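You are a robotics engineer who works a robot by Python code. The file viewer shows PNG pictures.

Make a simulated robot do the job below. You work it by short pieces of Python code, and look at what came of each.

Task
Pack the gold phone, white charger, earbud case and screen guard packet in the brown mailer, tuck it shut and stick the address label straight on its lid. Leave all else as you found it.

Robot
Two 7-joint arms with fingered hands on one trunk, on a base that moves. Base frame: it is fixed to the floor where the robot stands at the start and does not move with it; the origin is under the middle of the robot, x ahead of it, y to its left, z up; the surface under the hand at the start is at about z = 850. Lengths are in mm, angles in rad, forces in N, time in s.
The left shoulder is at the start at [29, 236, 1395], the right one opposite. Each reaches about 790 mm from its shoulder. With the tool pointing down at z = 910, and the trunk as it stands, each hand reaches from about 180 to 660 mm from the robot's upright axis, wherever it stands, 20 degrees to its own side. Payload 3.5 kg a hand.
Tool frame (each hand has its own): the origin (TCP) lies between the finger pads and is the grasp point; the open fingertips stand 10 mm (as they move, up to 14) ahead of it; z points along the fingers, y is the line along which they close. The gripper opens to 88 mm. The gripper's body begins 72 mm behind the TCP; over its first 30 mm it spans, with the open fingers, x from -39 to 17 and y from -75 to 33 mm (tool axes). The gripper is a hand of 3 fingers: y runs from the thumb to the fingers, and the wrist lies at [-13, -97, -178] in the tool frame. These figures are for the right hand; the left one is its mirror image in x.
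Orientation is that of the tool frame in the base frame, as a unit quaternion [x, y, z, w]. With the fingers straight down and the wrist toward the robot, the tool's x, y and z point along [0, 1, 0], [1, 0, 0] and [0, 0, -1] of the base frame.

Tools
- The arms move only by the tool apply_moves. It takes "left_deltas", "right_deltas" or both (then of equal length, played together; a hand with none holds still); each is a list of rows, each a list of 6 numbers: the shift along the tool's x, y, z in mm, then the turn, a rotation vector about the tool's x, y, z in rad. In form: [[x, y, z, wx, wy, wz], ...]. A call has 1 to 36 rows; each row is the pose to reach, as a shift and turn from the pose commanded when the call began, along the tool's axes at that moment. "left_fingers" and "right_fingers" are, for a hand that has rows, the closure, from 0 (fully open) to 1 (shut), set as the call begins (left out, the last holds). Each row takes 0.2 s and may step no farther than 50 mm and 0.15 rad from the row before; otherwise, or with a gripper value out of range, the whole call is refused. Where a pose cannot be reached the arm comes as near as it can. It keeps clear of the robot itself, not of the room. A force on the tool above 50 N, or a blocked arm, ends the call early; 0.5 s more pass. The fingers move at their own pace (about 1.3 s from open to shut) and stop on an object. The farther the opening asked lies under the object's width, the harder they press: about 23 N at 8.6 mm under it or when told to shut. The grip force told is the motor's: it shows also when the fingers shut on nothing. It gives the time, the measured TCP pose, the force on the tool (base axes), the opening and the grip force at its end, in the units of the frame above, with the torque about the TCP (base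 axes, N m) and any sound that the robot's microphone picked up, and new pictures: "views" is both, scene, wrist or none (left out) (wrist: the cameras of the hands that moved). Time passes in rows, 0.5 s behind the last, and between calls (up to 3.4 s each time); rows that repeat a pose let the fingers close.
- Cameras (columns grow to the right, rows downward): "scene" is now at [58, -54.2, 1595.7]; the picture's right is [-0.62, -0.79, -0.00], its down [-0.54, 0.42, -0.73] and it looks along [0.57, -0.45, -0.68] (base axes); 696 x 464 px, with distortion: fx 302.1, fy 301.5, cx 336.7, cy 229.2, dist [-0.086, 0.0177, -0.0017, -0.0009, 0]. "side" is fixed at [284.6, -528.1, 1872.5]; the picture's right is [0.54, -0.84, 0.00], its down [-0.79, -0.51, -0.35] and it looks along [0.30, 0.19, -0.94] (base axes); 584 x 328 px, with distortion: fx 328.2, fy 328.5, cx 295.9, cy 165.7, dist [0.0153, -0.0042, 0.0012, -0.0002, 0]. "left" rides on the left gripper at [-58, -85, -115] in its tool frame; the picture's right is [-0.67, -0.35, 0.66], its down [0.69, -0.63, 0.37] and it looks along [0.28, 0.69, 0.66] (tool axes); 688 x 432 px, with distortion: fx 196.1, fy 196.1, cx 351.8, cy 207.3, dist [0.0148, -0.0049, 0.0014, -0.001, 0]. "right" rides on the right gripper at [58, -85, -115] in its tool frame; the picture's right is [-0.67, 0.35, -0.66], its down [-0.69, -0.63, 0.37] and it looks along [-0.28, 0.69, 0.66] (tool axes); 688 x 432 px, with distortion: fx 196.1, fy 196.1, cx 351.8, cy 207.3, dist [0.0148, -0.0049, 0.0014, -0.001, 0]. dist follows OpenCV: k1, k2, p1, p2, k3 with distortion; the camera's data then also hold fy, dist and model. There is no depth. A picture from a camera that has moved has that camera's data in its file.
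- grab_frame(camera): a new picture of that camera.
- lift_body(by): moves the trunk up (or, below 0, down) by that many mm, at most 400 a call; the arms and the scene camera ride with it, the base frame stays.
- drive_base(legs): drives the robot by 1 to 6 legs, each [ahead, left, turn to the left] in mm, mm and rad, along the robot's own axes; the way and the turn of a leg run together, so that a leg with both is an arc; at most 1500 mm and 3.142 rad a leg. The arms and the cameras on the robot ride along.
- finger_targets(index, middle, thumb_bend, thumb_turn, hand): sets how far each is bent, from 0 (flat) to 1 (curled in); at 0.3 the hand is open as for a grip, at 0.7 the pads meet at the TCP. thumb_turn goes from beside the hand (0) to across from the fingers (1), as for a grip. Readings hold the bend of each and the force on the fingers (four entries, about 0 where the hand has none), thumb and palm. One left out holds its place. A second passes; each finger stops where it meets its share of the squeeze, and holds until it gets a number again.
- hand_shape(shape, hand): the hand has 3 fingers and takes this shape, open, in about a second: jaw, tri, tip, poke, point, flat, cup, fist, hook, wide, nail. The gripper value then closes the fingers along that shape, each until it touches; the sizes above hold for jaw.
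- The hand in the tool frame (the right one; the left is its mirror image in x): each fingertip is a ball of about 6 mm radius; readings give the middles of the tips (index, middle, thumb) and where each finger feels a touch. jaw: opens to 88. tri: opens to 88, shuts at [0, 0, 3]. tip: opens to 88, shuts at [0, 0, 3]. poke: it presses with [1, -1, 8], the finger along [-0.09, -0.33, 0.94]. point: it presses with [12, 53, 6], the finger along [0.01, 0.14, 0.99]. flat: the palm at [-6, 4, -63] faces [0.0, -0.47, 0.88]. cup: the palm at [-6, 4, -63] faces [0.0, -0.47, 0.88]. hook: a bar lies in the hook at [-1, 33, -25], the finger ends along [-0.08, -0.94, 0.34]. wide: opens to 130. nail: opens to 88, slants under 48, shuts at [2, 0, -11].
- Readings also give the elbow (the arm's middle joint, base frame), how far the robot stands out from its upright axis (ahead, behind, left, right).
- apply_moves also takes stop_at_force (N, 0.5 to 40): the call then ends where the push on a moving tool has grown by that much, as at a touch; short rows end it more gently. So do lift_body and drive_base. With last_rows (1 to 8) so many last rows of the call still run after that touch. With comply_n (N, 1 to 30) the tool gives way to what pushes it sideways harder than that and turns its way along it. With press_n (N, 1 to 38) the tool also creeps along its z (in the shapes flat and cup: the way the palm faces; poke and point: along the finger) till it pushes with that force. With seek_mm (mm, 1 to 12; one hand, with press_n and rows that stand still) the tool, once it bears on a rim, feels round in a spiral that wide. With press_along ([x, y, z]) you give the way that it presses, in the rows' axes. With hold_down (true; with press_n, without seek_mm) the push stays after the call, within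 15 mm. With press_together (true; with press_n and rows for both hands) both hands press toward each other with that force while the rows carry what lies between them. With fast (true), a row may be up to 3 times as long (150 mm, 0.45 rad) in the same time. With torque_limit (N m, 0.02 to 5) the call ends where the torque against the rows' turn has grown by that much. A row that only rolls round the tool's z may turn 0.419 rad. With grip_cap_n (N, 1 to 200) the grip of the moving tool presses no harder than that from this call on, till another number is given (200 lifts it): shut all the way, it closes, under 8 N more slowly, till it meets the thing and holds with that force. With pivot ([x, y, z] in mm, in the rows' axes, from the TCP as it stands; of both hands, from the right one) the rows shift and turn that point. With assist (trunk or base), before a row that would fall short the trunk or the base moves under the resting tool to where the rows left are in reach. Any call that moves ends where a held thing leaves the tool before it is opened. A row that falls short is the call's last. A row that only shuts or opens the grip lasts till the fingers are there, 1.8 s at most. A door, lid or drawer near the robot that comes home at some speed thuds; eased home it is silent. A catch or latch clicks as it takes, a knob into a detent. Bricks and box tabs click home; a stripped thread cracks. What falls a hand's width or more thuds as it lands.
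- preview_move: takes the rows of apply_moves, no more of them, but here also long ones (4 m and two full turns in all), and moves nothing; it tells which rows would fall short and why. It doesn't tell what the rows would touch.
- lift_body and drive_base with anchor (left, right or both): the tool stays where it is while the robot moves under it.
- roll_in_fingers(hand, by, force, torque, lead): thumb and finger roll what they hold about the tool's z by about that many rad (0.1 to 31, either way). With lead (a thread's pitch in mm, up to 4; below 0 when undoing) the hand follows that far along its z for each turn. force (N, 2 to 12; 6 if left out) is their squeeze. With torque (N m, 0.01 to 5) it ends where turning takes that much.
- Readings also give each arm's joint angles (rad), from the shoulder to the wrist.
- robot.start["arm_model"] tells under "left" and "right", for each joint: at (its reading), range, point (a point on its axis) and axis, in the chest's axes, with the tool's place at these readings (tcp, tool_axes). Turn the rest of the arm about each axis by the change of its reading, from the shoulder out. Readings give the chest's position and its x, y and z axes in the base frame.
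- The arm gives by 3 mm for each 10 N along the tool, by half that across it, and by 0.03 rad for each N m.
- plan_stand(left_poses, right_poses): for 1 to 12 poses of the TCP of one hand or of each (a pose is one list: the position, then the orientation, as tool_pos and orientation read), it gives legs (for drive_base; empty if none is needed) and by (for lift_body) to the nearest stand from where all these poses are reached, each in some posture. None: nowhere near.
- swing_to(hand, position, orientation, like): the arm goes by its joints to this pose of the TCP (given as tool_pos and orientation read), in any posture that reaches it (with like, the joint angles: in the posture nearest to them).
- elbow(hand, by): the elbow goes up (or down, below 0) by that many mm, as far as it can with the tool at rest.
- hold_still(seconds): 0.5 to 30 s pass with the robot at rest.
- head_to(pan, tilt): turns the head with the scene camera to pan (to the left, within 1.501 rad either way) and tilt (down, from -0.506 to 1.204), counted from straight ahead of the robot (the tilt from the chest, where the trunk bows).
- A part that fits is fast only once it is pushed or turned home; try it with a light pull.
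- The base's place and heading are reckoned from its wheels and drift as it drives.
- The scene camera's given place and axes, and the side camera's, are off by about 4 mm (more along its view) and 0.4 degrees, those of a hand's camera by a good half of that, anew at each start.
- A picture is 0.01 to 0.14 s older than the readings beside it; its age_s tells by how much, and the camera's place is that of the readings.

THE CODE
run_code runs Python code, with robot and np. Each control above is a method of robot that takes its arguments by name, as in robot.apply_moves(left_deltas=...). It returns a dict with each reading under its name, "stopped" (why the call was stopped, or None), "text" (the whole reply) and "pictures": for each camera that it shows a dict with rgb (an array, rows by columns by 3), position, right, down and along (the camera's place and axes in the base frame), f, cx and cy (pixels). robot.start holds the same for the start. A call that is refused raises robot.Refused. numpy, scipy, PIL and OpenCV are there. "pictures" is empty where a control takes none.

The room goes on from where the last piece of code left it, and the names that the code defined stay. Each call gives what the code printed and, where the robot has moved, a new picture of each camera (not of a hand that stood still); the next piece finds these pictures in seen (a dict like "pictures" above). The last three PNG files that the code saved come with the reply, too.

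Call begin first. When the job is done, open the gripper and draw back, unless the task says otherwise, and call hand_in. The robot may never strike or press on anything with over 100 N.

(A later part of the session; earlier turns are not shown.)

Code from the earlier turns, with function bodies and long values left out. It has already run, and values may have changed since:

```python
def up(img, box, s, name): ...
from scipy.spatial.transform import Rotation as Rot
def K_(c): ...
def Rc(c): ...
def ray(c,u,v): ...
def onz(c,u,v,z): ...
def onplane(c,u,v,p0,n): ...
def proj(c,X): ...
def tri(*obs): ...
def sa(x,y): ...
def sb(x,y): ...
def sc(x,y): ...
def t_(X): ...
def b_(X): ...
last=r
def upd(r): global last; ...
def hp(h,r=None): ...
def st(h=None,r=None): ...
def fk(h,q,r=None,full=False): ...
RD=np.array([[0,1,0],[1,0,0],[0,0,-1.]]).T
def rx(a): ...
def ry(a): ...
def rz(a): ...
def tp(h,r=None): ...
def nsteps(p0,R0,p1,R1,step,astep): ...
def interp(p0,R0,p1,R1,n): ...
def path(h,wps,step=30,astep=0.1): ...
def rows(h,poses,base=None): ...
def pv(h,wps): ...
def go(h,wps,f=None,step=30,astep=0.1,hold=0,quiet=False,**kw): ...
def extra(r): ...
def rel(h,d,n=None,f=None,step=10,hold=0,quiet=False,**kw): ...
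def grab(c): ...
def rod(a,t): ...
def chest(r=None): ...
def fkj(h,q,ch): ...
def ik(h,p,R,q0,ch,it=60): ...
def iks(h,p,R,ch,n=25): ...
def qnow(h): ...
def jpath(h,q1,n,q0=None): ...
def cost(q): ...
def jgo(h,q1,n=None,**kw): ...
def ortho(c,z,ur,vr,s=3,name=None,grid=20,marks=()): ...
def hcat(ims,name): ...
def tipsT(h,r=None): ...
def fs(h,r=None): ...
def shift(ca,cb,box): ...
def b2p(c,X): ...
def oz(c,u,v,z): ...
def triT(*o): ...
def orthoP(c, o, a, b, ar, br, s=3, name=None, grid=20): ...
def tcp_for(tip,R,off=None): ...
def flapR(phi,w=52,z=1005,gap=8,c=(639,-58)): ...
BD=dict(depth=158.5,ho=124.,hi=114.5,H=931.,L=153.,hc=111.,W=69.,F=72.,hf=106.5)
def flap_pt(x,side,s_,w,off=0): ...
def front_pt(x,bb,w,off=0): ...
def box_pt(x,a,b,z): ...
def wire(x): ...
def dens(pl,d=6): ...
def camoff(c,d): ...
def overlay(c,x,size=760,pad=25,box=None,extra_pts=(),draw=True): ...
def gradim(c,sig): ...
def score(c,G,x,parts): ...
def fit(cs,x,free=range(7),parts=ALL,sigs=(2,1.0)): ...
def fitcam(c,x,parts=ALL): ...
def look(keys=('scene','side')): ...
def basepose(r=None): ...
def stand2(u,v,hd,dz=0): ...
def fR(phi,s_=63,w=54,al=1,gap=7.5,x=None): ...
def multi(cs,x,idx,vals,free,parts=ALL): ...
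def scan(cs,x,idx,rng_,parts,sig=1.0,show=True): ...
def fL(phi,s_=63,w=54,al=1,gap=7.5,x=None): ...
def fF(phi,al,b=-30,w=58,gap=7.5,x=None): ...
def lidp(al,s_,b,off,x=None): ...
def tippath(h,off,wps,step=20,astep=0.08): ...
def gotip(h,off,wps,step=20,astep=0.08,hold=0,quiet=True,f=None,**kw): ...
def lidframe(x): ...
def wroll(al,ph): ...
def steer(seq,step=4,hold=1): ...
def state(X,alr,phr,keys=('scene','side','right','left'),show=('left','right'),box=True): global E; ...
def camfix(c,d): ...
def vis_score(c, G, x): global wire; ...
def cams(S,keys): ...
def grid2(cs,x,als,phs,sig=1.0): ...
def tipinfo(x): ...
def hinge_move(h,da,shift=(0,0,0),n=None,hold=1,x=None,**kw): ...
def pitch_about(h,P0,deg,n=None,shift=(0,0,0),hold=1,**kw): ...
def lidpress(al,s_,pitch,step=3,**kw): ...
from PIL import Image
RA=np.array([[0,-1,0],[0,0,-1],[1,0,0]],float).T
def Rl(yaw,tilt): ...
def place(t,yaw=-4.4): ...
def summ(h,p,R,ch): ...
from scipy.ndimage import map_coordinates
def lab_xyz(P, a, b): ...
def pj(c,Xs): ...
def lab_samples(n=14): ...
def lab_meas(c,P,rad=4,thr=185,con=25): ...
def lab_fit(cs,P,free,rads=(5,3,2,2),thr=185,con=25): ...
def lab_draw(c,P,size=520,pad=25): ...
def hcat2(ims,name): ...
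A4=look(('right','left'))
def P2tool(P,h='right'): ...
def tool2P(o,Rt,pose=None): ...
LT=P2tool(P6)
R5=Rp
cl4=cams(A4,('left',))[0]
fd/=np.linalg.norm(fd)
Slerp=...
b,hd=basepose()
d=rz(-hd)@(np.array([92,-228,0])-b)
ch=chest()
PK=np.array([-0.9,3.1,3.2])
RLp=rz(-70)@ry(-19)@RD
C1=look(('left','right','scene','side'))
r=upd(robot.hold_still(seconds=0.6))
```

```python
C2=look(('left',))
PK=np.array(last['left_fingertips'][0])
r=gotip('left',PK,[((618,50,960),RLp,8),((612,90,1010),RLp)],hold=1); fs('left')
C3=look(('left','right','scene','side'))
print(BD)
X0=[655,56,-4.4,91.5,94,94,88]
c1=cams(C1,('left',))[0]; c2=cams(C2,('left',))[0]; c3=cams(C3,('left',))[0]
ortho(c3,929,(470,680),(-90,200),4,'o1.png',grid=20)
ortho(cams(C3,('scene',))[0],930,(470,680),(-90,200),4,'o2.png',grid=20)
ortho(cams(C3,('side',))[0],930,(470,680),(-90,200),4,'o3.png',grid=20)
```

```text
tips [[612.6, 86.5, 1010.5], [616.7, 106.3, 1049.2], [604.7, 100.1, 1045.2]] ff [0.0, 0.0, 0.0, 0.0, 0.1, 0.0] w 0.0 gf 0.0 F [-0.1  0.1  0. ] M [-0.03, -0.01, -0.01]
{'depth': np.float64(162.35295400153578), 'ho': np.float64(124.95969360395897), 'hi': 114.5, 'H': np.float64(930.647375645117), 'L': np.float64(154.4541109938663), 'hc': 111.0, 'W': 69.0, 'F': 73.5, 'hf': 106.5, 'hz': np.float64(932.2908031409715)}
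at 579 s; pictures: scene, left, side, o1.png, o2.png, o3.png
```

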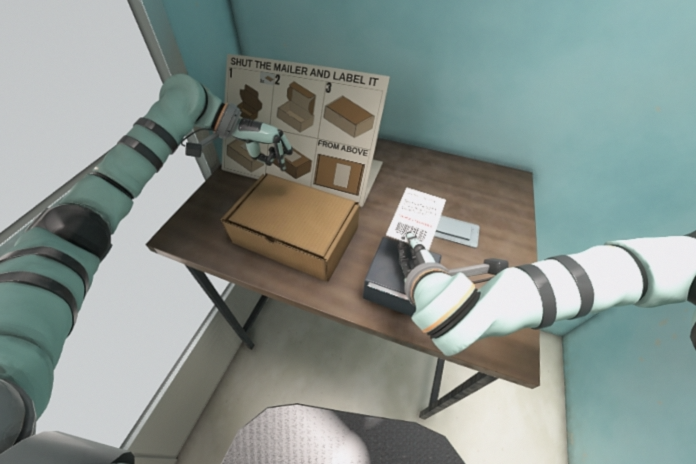

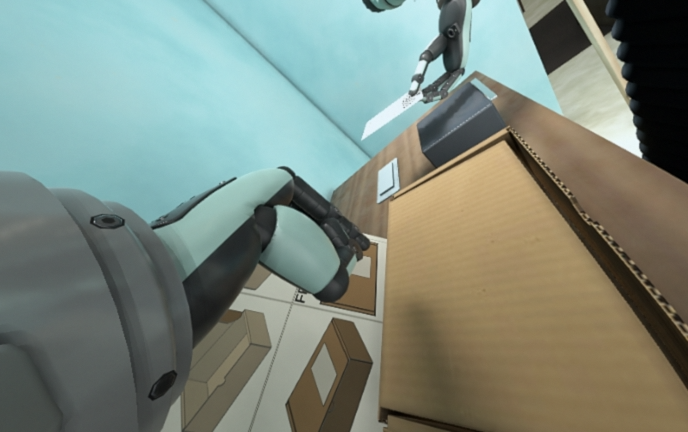

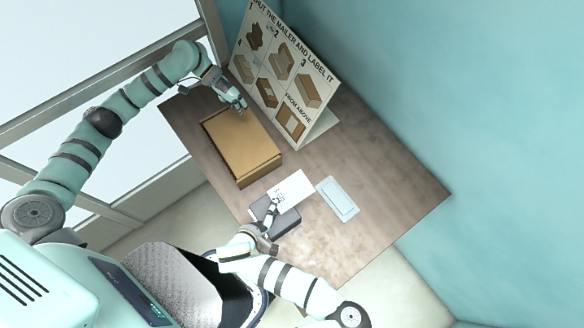

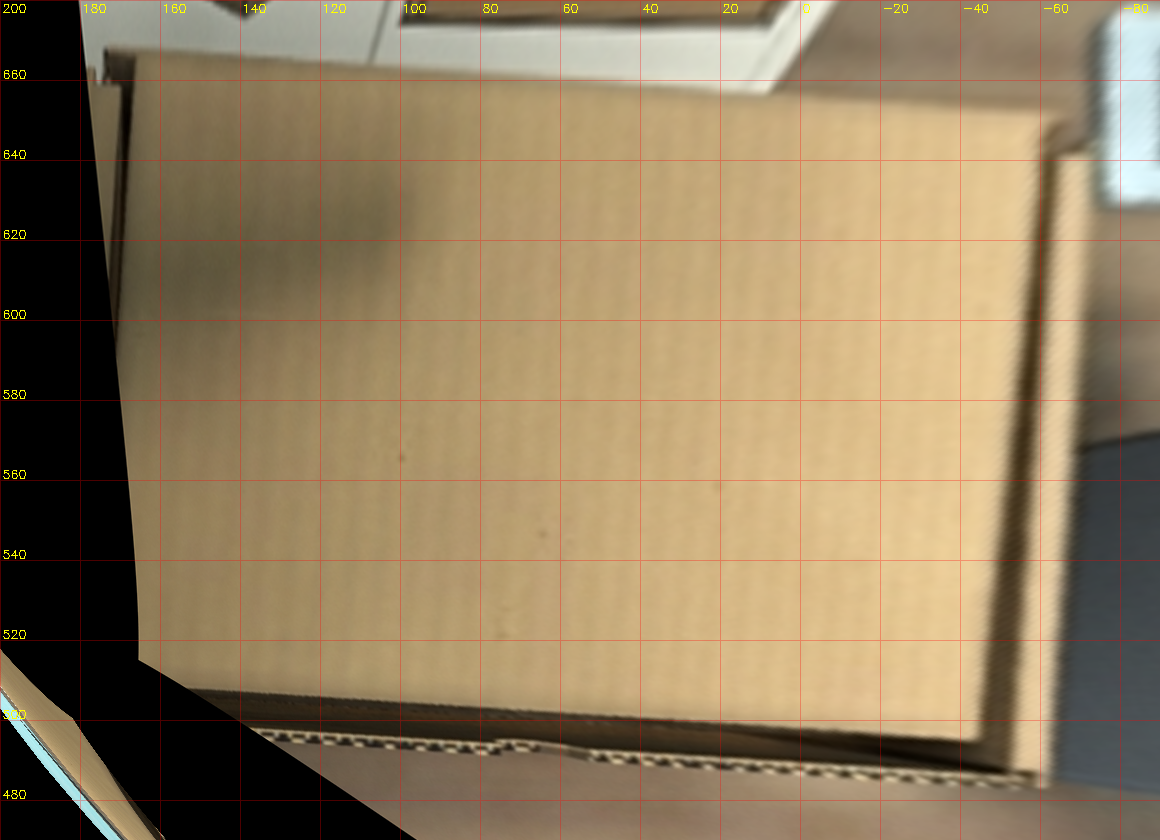

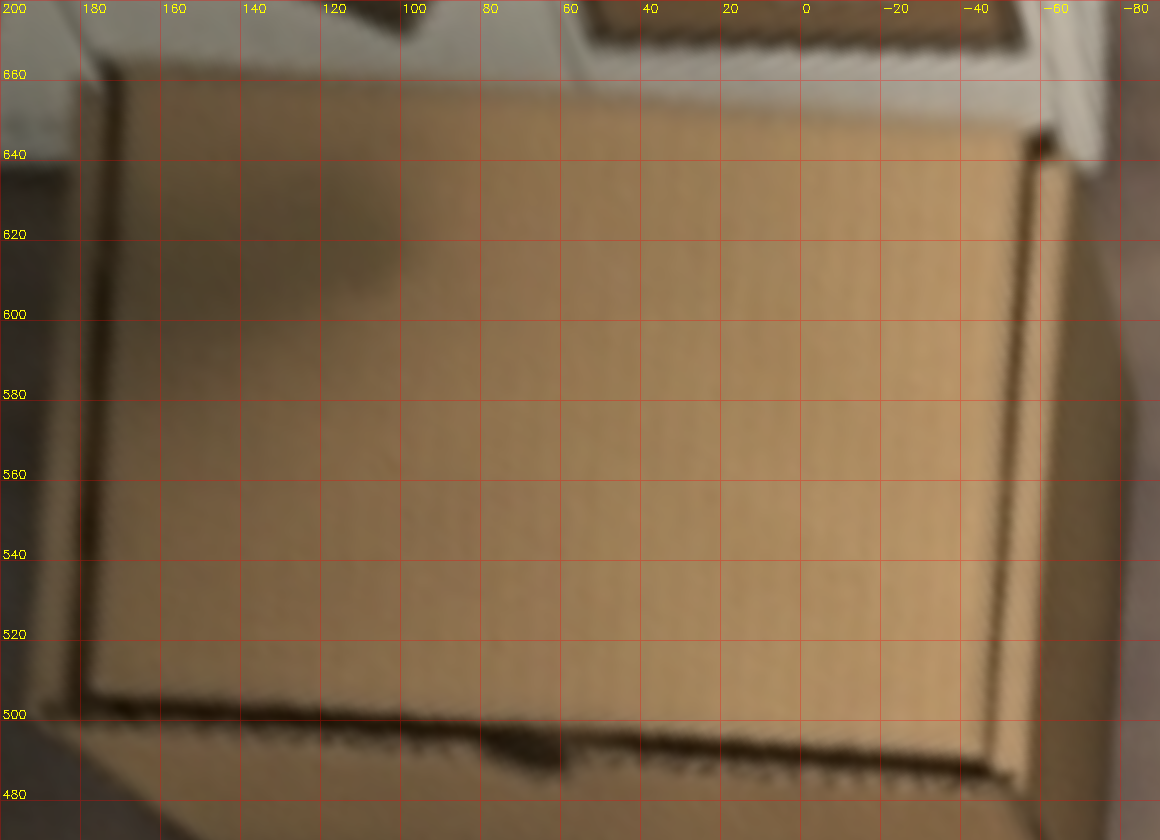

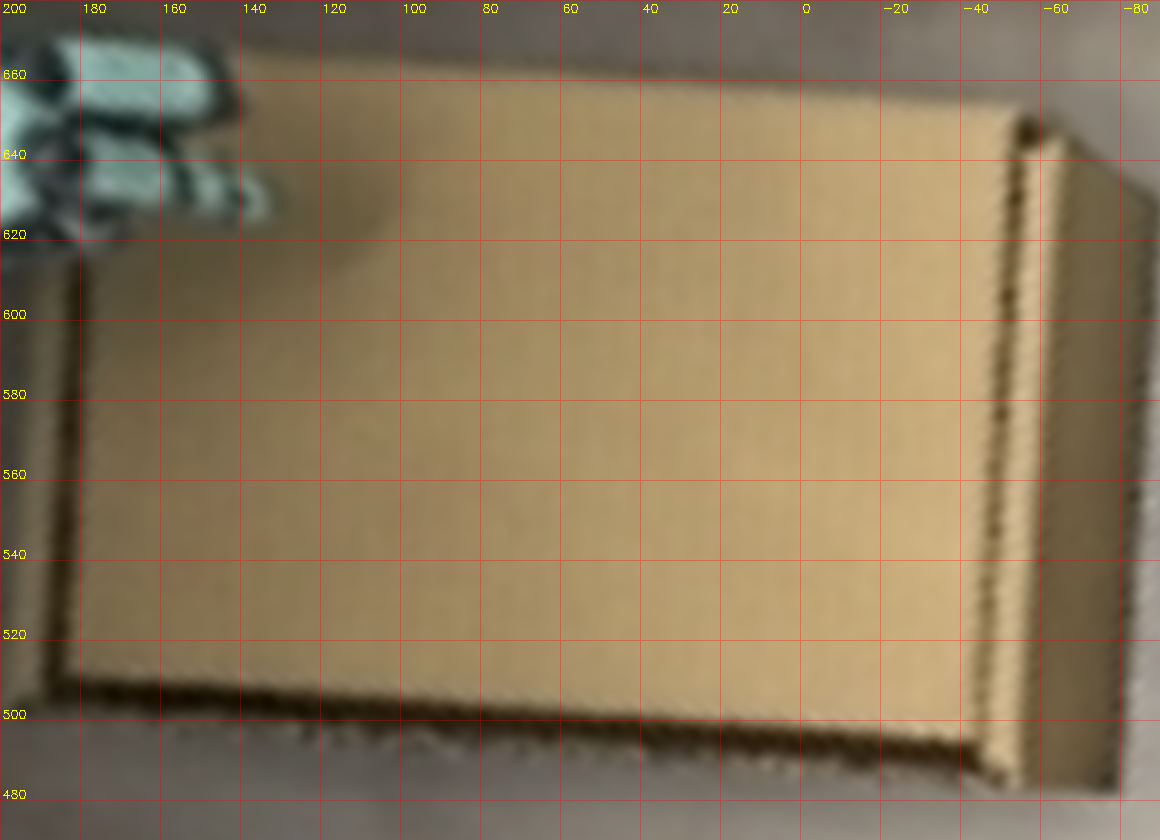

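```python
def seat(E=None,cam='right',show=True):
    global LT
    E=E or look((cam,)); c=cams(E,(cam,))[0]
    P=lab_fit([c],tool2P(*LT),[0,1,2,3,4,5],rads=(6,4,3,2,2))
    if cam=='right': LT=P2tool(P)
    return P,c
P,c=seat(C3); print(np.round(LT[0],1))
YAW=-4.0; FAR=np.array([631,39.5,929.5])
def tool_for_label(far,yaw,tilt,roll=0):
    Rr=rz(yaw)@ry(tilt)@rx(roll); o=np.array(far,float)-Rr@np.array([114,0,0]); Rt=Rr@LT[1].T; return o-Rt@LT[0],Rt
w1=tool_for_label([640,-150,975],YAW,19); w2=tool_for_label(FAR+[0,0,30],YAW,19)
print(np.round(w1[0]),np.round(w2[0]),pv('right',[w1,w2]))
r=go('right',[(*w1,15),(*w2,15)],astep=0.06,hold=2); fs('right')
D1=look(('left','right','scene','side'))
P,c=seat(D1); print(np.round(LT[0],1),'far',np.round(lab_xyz(P,[1,1,1],[.5,0,-.5]),1))
Pl,cl=seat(D1,'left'); print('far',np.round(lab_xyz(Pl,[1,1,1],[.5,0,-.5]),1))
Image.fromarray(D1['right']['rgb']).resize((1376,864),Image.LANCZOS).save('r.png')
Image.fromarray(D1['left']['rgb']).resize((1376,864),Image.LANCZOS).save('l.png')
```

```text
n [50] med 0.09 [530.49, -189.93, 989.93, -4.63, -7.77, 1.16, 114.0, 76.0, 0.0]
[-3.3 -0.5 -9.1]
[ 541. -141. 1007.] [532.  48. 992.] every row is in reach
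right fingertips at the last pose, as now bent (base frame): [[520.0, -138.0, 986.0], [518.0, -124.0, 989.0], [521.0, -135.0, 995.0]]
right T [532.7  47.9 990.9] y [-0.446, 0.012, -0.895] z [0.791, 0.473, -0.388] F [-0.1 -0.   0. ] w 0.8 gf 10.6 elb [ 465.6 -309.4 1182.3] q [1.604, 0.155, -1.375, 1.449, 1.384, -1.407, -1.185]
  >> right joints allow a turn about the tool's z of: [1.92, -1.047]
  >> stops so far: 1
  tips [[536.7, 43.8, 986.3], [529.8, 57.3, 989.2], [535.5, 47.5, 996.0]] ff [6.1, 3.2, 0.1, 0.1, 9.2, 0.0] w 0.8 gf 10.6 F [-0.1 -0.   0. ] M [-0.03, 0.01, 0.0]
n [48] med 0.07 [524.91, 48.83, 996.66, -3.76, 18.28, 0.87, 114.0, 76.0, 0.0]
[-5.4 -1.7 -7.9] far [[635.6  79.6 961.5]
 [632.9  41.7 960.9]
 [630.3   3.8 960.4]]
n [45] med 0.06 [523.69, 47.43, 997.03, -3.38, 17.74, 0.74, 114.0, 76.0, 0.0]
far [[634.5  78.9 962.8]
 [632.1  41.  962.3]
 [629.7   3.1 961.8]]
at 583 s; pictures: scene, right, side, r.png, l.png
```

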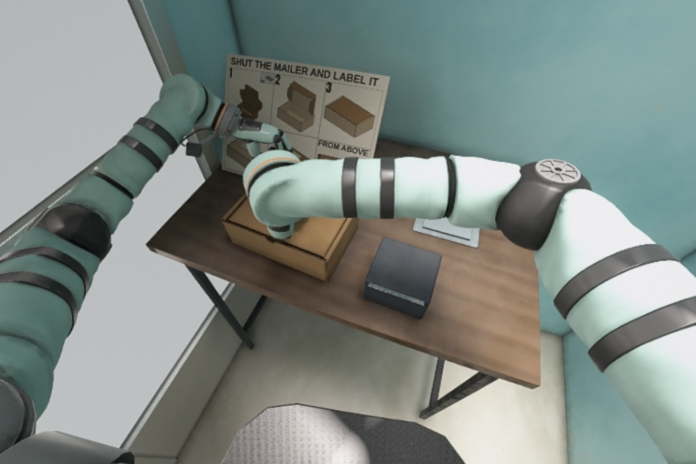

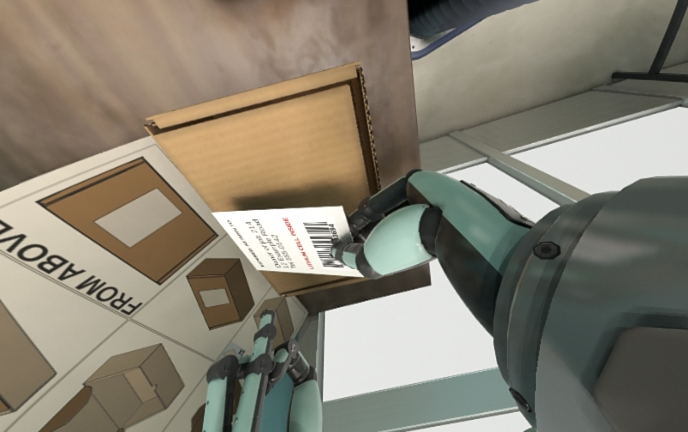

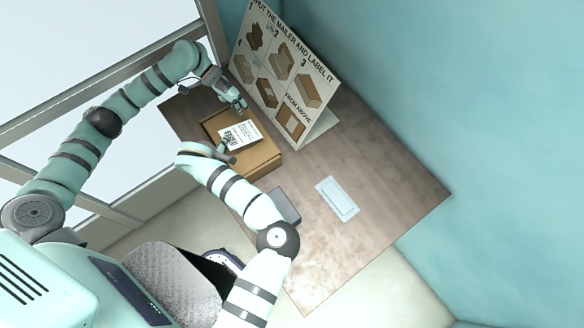

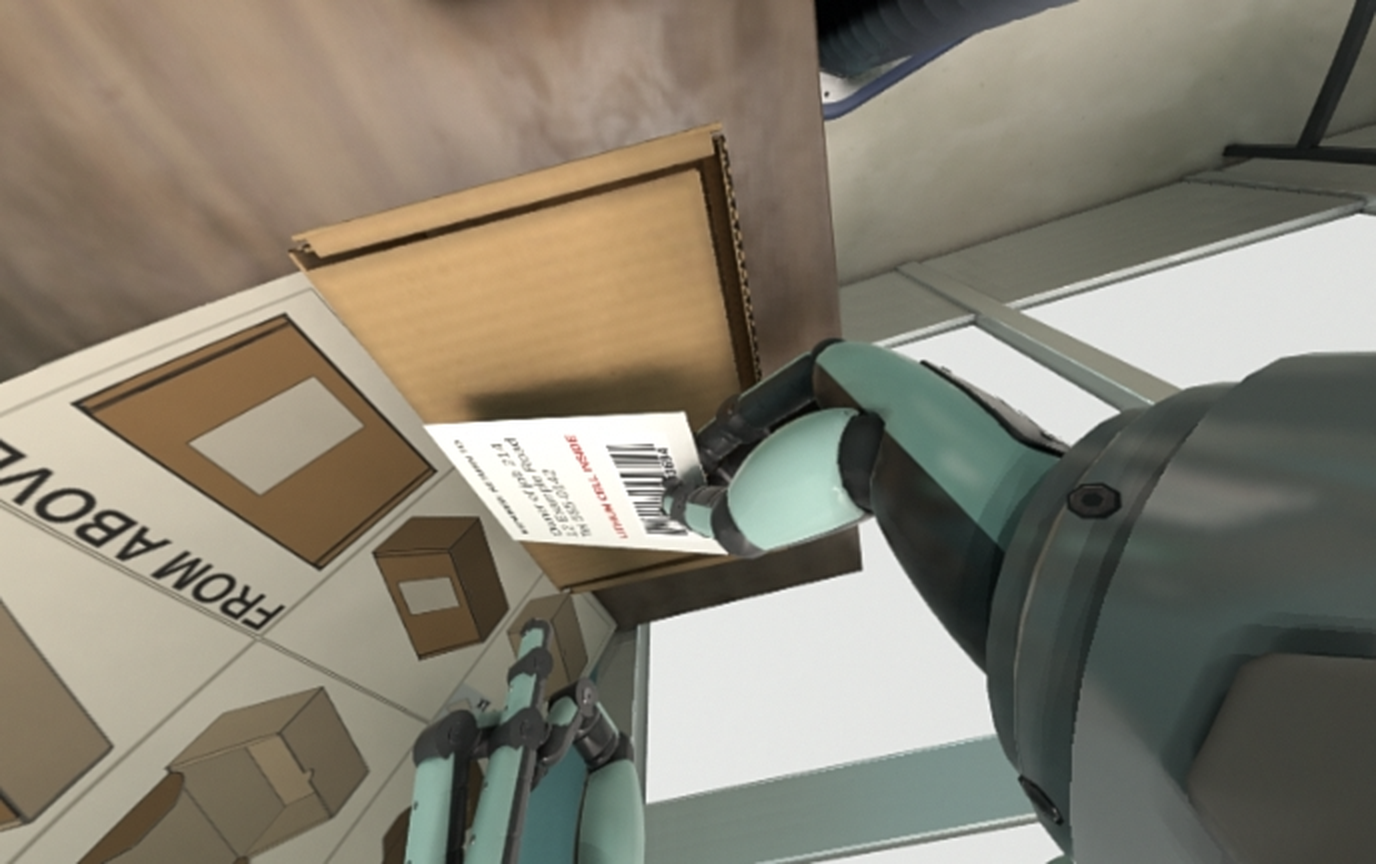

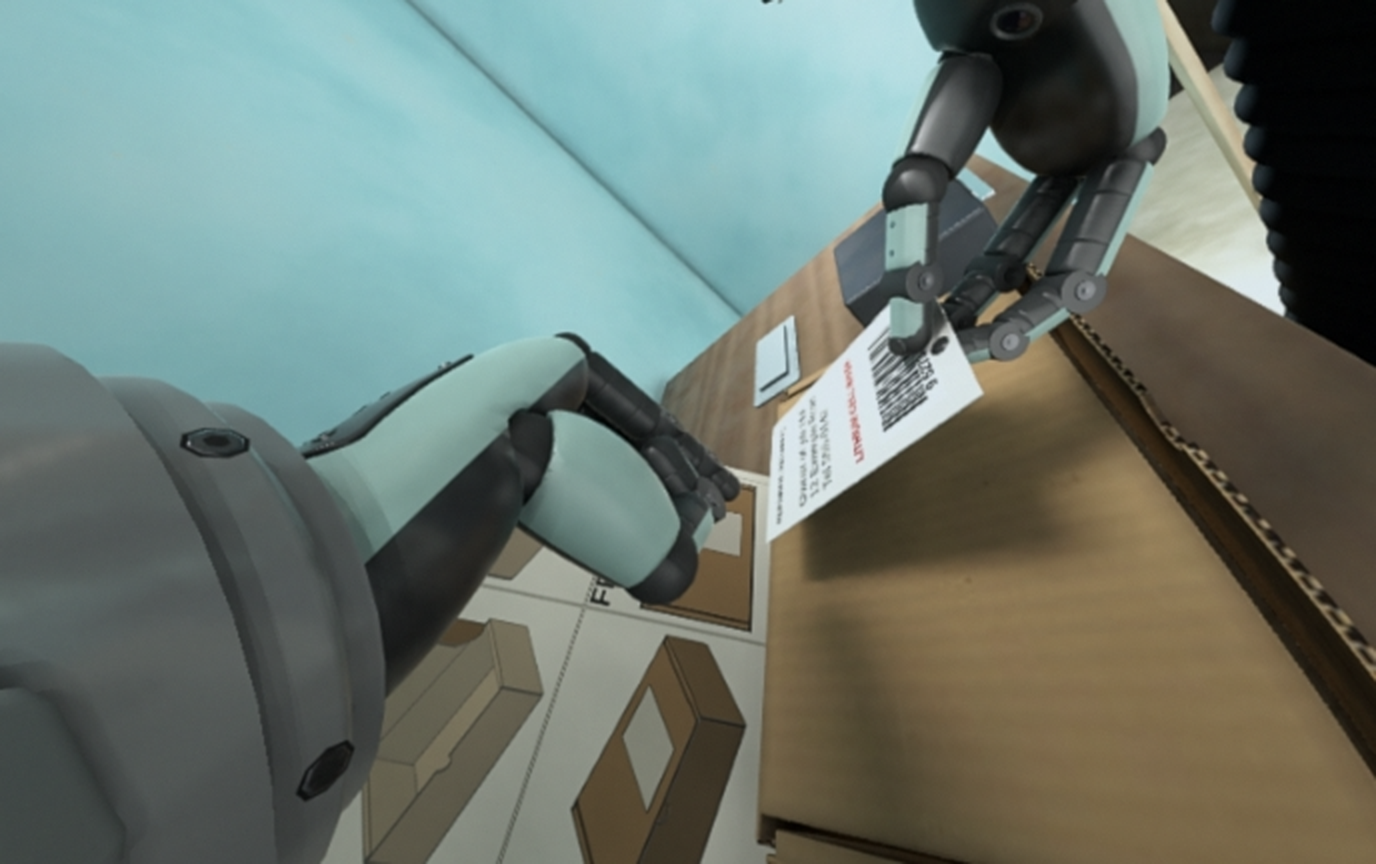

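```python
ortho(c,930,(470,680),(-90,120),4,'o1.png',grid=10)
def line_fit(c,z,p0,p1,rad=5,n=30,sign=None):
    # straight edge on plane z between table points p0,p1 : returns heading and points
    p0=np.array(p0,float);p1=np.array(p1,float); d=(p1-p0)/np.linalg.norm(p1-p0); nr=np.array([-d[1],d[0]])
    g=c['rgb'].astype(float)[...,0]-0.0*c['rgb'][...,2]; ts=np.arange(-rad,rad+.01,.25); out=[]
    for s in np.linspace(0,1,n):
        q=p0+(p1-p0)*s; px=pj(c,[[*(q+t*nr),z] for t in ts]); pr=map_coordinates(g,[px[:,1],px[:,0]],order=1)
        dd=(pr[4:]-pr[:-4]); dd=abs(dd) if sign is None else dd*sign; j=np.argmax(dd); lo=max(j-4,0); w=np.clip(dd[lo:j+5],0,None)
        out.append(q+nr*(w*ts[2:-2][lo:j+5]).sum()/w.sum())
    out=np.array(out); a=(out-p0)@d; b=(out-p0)@nr
    k=np.polyfit(a,b,1); m=abs(np.polyval(k,a)-b)<max(0.5,2*np.median(abs(np.polyval(k,a)-b))); k=np.polyfit(a[m],b[m],1)
    L=np.linalg.norm(p1-p0)
    return round(np.degrees(np.arctan2(d[1],d[0])+np.arctan(k[0])),2), np.round(p0+nr*k[1],1), np.round(p1+nr*np.polyval(k,L),1), int(m.sum())
print('right wall outer',line_fit(c,930.6,(495,-57.5),(635,-67.5),sign=1))
print('lid right edge',line_fit(c,929,(505,-44),(635,-53),rad=4,sign=1))
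```

```text
right wall outer (np.float64(-4.32), array([495. , -57.2]), array([635. , -67.8]), 30)
lid right edge (np.float64(-4.1), array([504.8, -46.7]), array([634.8, -56. ]), 30)
at 583 s; pictures: o1.png
```

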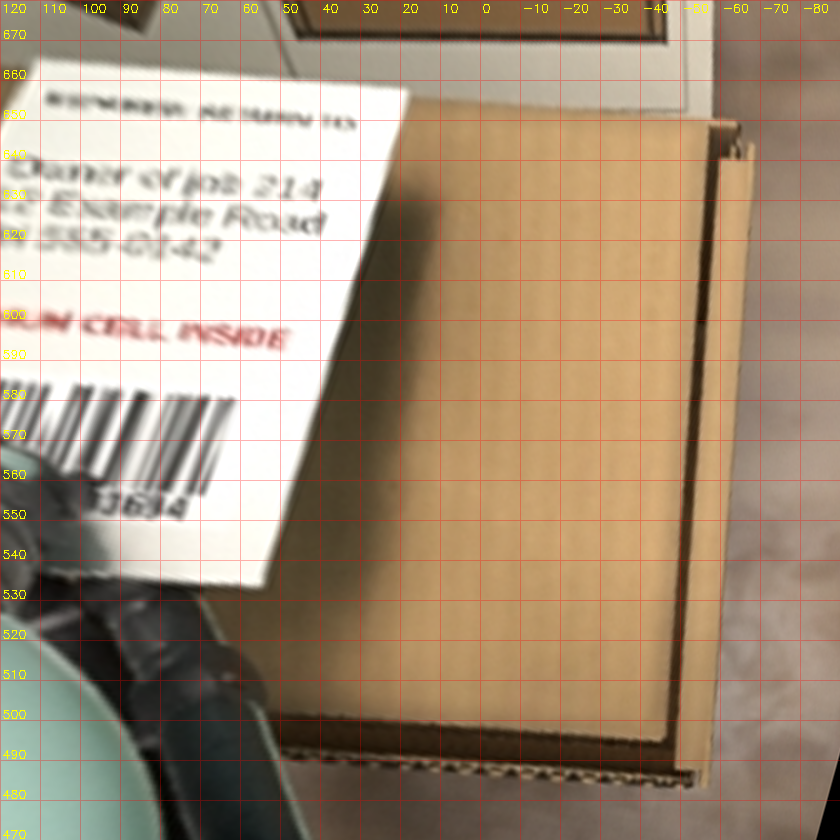

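```python
YAW=-4.2; FAR=np.array([631,39.0,929.5])
w=tool_for_label(FAR+[0,0,4],YAW,19.0)
r=go('right',[(*w,5)],astep=0.03,hold=2,stop_at_force=3); fs('right')
PK=np.array(last['left_fingertips'][0]); 
r=gotip('left',PK,[((622,45,985),RLp,12),((623,40,960),RLp,8)],hold=2,stop_at_force=3); fs('left')
D2=look(('left','right'))
P,c=seat(D2); print(np.round(LT[0],1),'far',np.round(lab_xyz(P,[1,1,1],[.5,0,-.5]),1))
Pl,cl=seat(D2,'left'); print('far',np.round(lab_xyz(Pl,[1,1,1],[.5,0,-.5]),1))
up(D2['right']['rgb'],(180,130,440,320),5,'r.png')
up(D2['left']['rgb'],(330,60,620,330),4,'l.png')
```

```text
right T [530.4  45.8 965.2] y [-0.458, -0.005, -0.889] z [0.785, 0.467, -0.407] F [ 0.5  0.3 -0.9] w 0.8 gf 9.3 elb [ 461.6 -309.2 1171.3] q [1.566, 0.138, -1.403, 1.422, 1.356, -1.381, -1.203]
  >> right joints allow a turn about the tool's z of: [1.92, -1.047]
  >> stops so far: 1
  tips [[534.3, 41.6, 960.6], [527.4, 55.2, 963.4], [533.3, 45.5, 970.2]] ff [6.0, 3.1, 0.1, 0.0, 9.2, 0.1] w 0.8 gf 9.3 F [ 0.5  0.3 -0.9] M [-0.02, 0.02, 0.02]
  tips [[620.8, 40.1, 959.5], [624.6, 59.8, 998.3], [612.7, 53.7, 994.1]] ff [0.0, 0.0, 0.0, 0.1, 0.0, 0.0] w 0.0 gf 0.0 F [-0.8 -0.4 -0.4] M [0.01, -0.02, -0.01]
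n [37] med 0.11 [523.82, 47.33, 969.72, -4.18, 18.83, 0.12, 114.0, 76.0, 0.0]
[-4.4 -2.1 -7.2] far [[634.2  77.4 933. ]
 [631.4  39.5 932.9]
 [628.6   1.6 932.8]]
n [35] med 0.03 [523.05, 44.03, 970.27, -3.48, 18.48, -0.18, 114.0, 76.0, 0.0]
far [[633.2  75.4 934. ]
 [631.   37.5 934.1]
 [628.7  -0.5 934.3]]
at 590 s; pictures: scene, right, left, side, r.png, l.png
```

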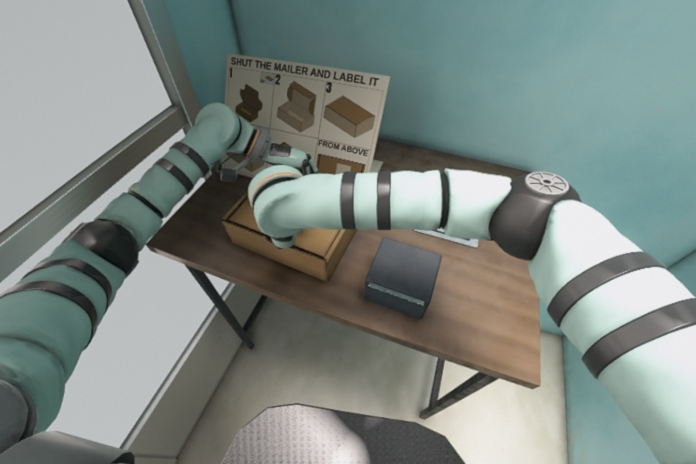

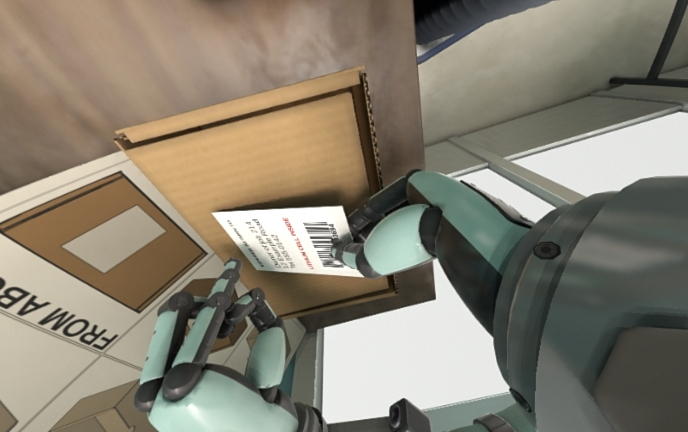

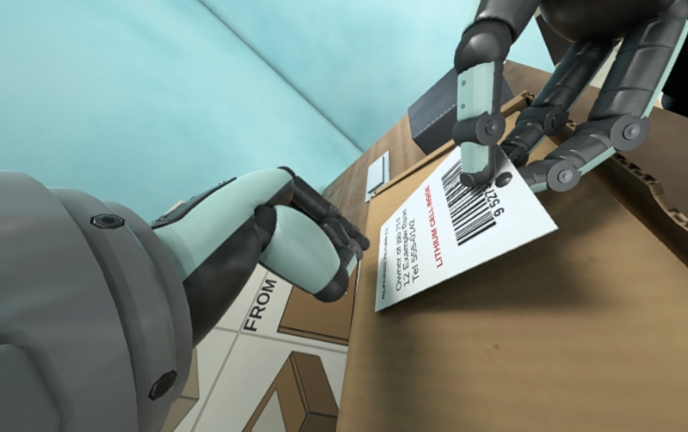

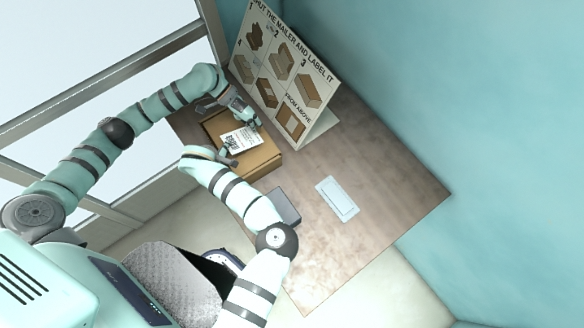

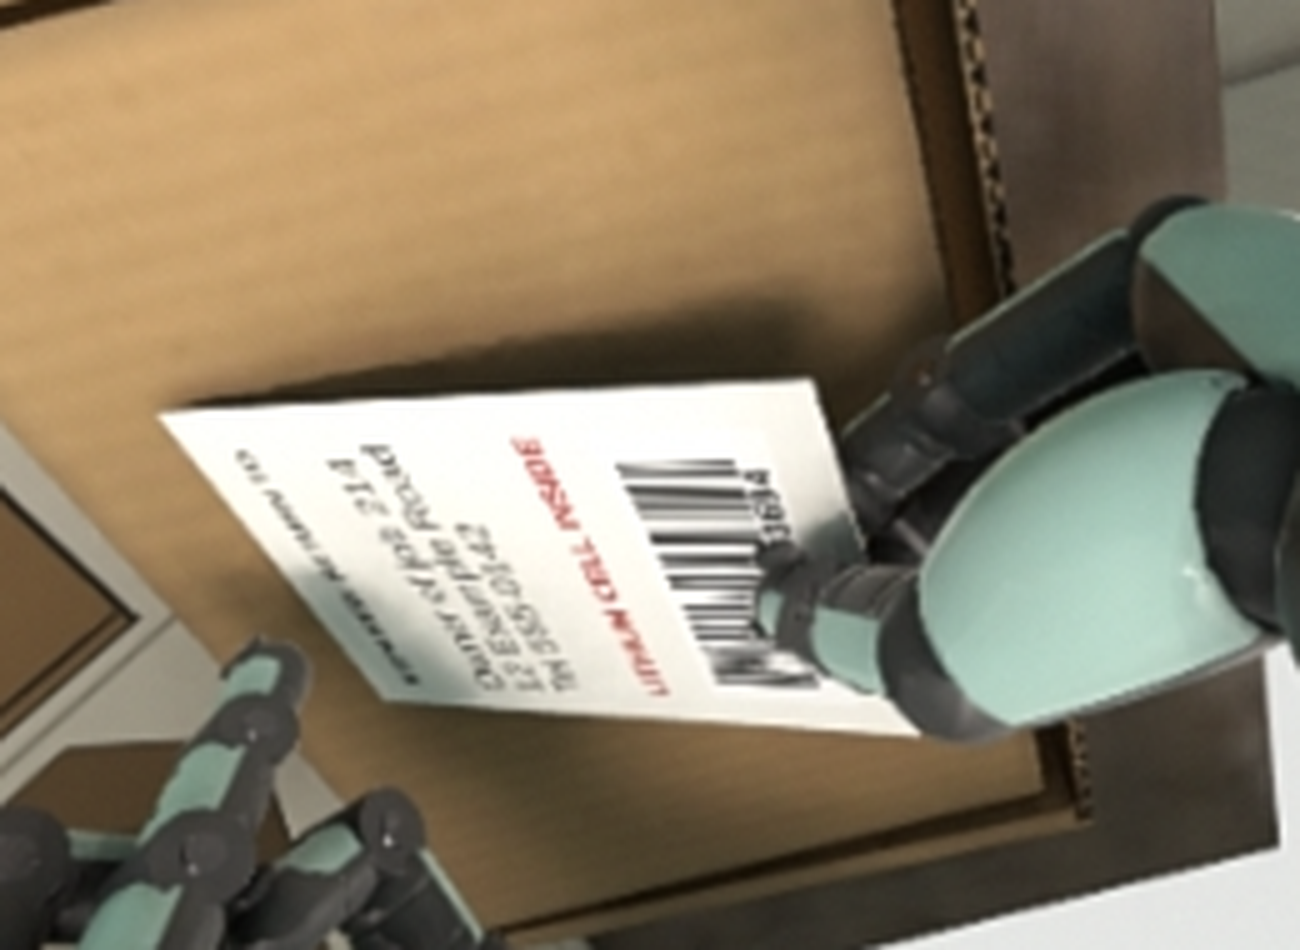

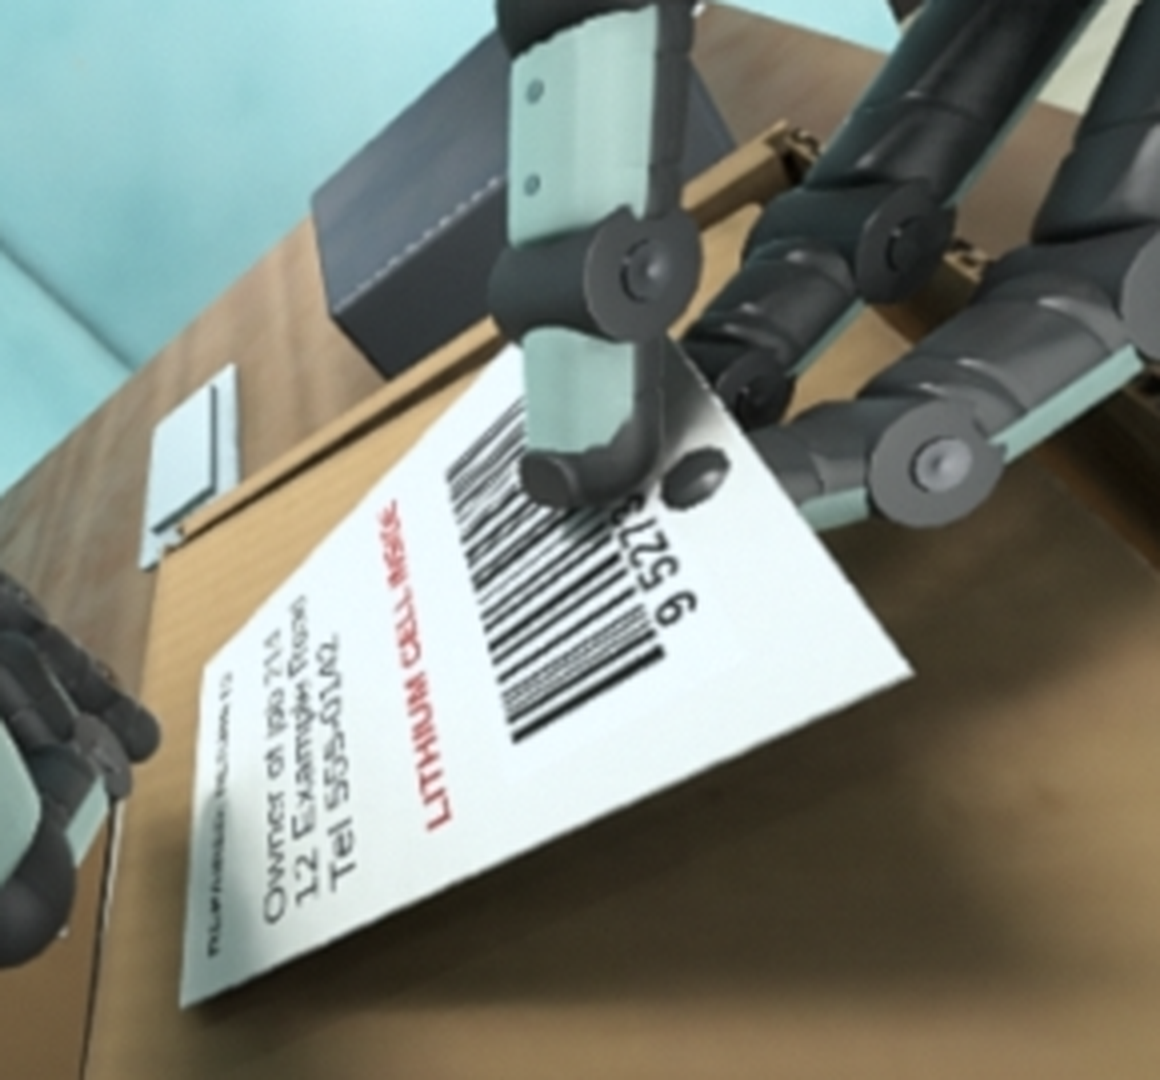

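```python
pR,RR_=tp('right')
r=go('right',[(pR+[0.3,0,-4.3],RR_,1.0)],hold=1,stop_at_force=3,quiet=True); fs('right'); print(tp('right')[0])
r=gotip('left',PK,[((624.5,40,944),RLp,5)],hold=2,stop_at_force=3); fs('left')
D3=look(('left','right'))
P,c=seat(D3); print(np.round(LT[0],1),'far',np.round(lab_xyz(P,[1,1,1],[.5,0,-.5]),1))
Pl,cl=seat(D3,'left'); print('far',np.round(lab_xyz(Pl,[1,1,1],[.5,0,-.5]),1))
up(D3['right']['rgb'],(180,130,440,320),5,'r.png')
up(D3['left']['rgb'],(330,60,620,330),4,'l.png')
```

```text
tips [[533.9, 44.3, 955.7], [528.4, 56.2, 958.5], [534.8, 46.6, 963.7]] ff [5.4, 2.3, 0.1, 0.0, 7.9, 0.0] w 0.5 gf 9.6 F [-0.3  0.1 -0.1] M [0.02, 0.02, 0.0]
[531.4  46.8 960.3]
  tips [[626.1, 40.4, 944.6], [630.0, 59.9, 983.5], [618.1, 53.7, 979.3]] ff [0.0, 0.0, 0.0, 0.0, 0.1, 0.0] w 0.0 gf 0.1 F [-0.7 -0.6  0. ] M [-0.02, -0.03, -0.02]
n [37] med 0.08 [523.43, 48.14, 963.9, -4.86, 15.01, 6.16, 114.0, 76.0, 0.0]
[-5.3  0.5 -7. ] far [[637.4  76.4 938.3]
 [633.1  38.8 934.4]
 [628.9   1.3 930.4]]
n [34] med 0.04 [523.86, 44.55, 964.99, -4.29, 14.85, 5.99, 114.0, 76.0, 0.0]
far [[637.6  73.9 939.6]
 [633.7  36.3 935.8]
 [629.9  -1.3 931.9]]
at 592 s; pictures: scene, right, left, side, r.png, l.png
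```

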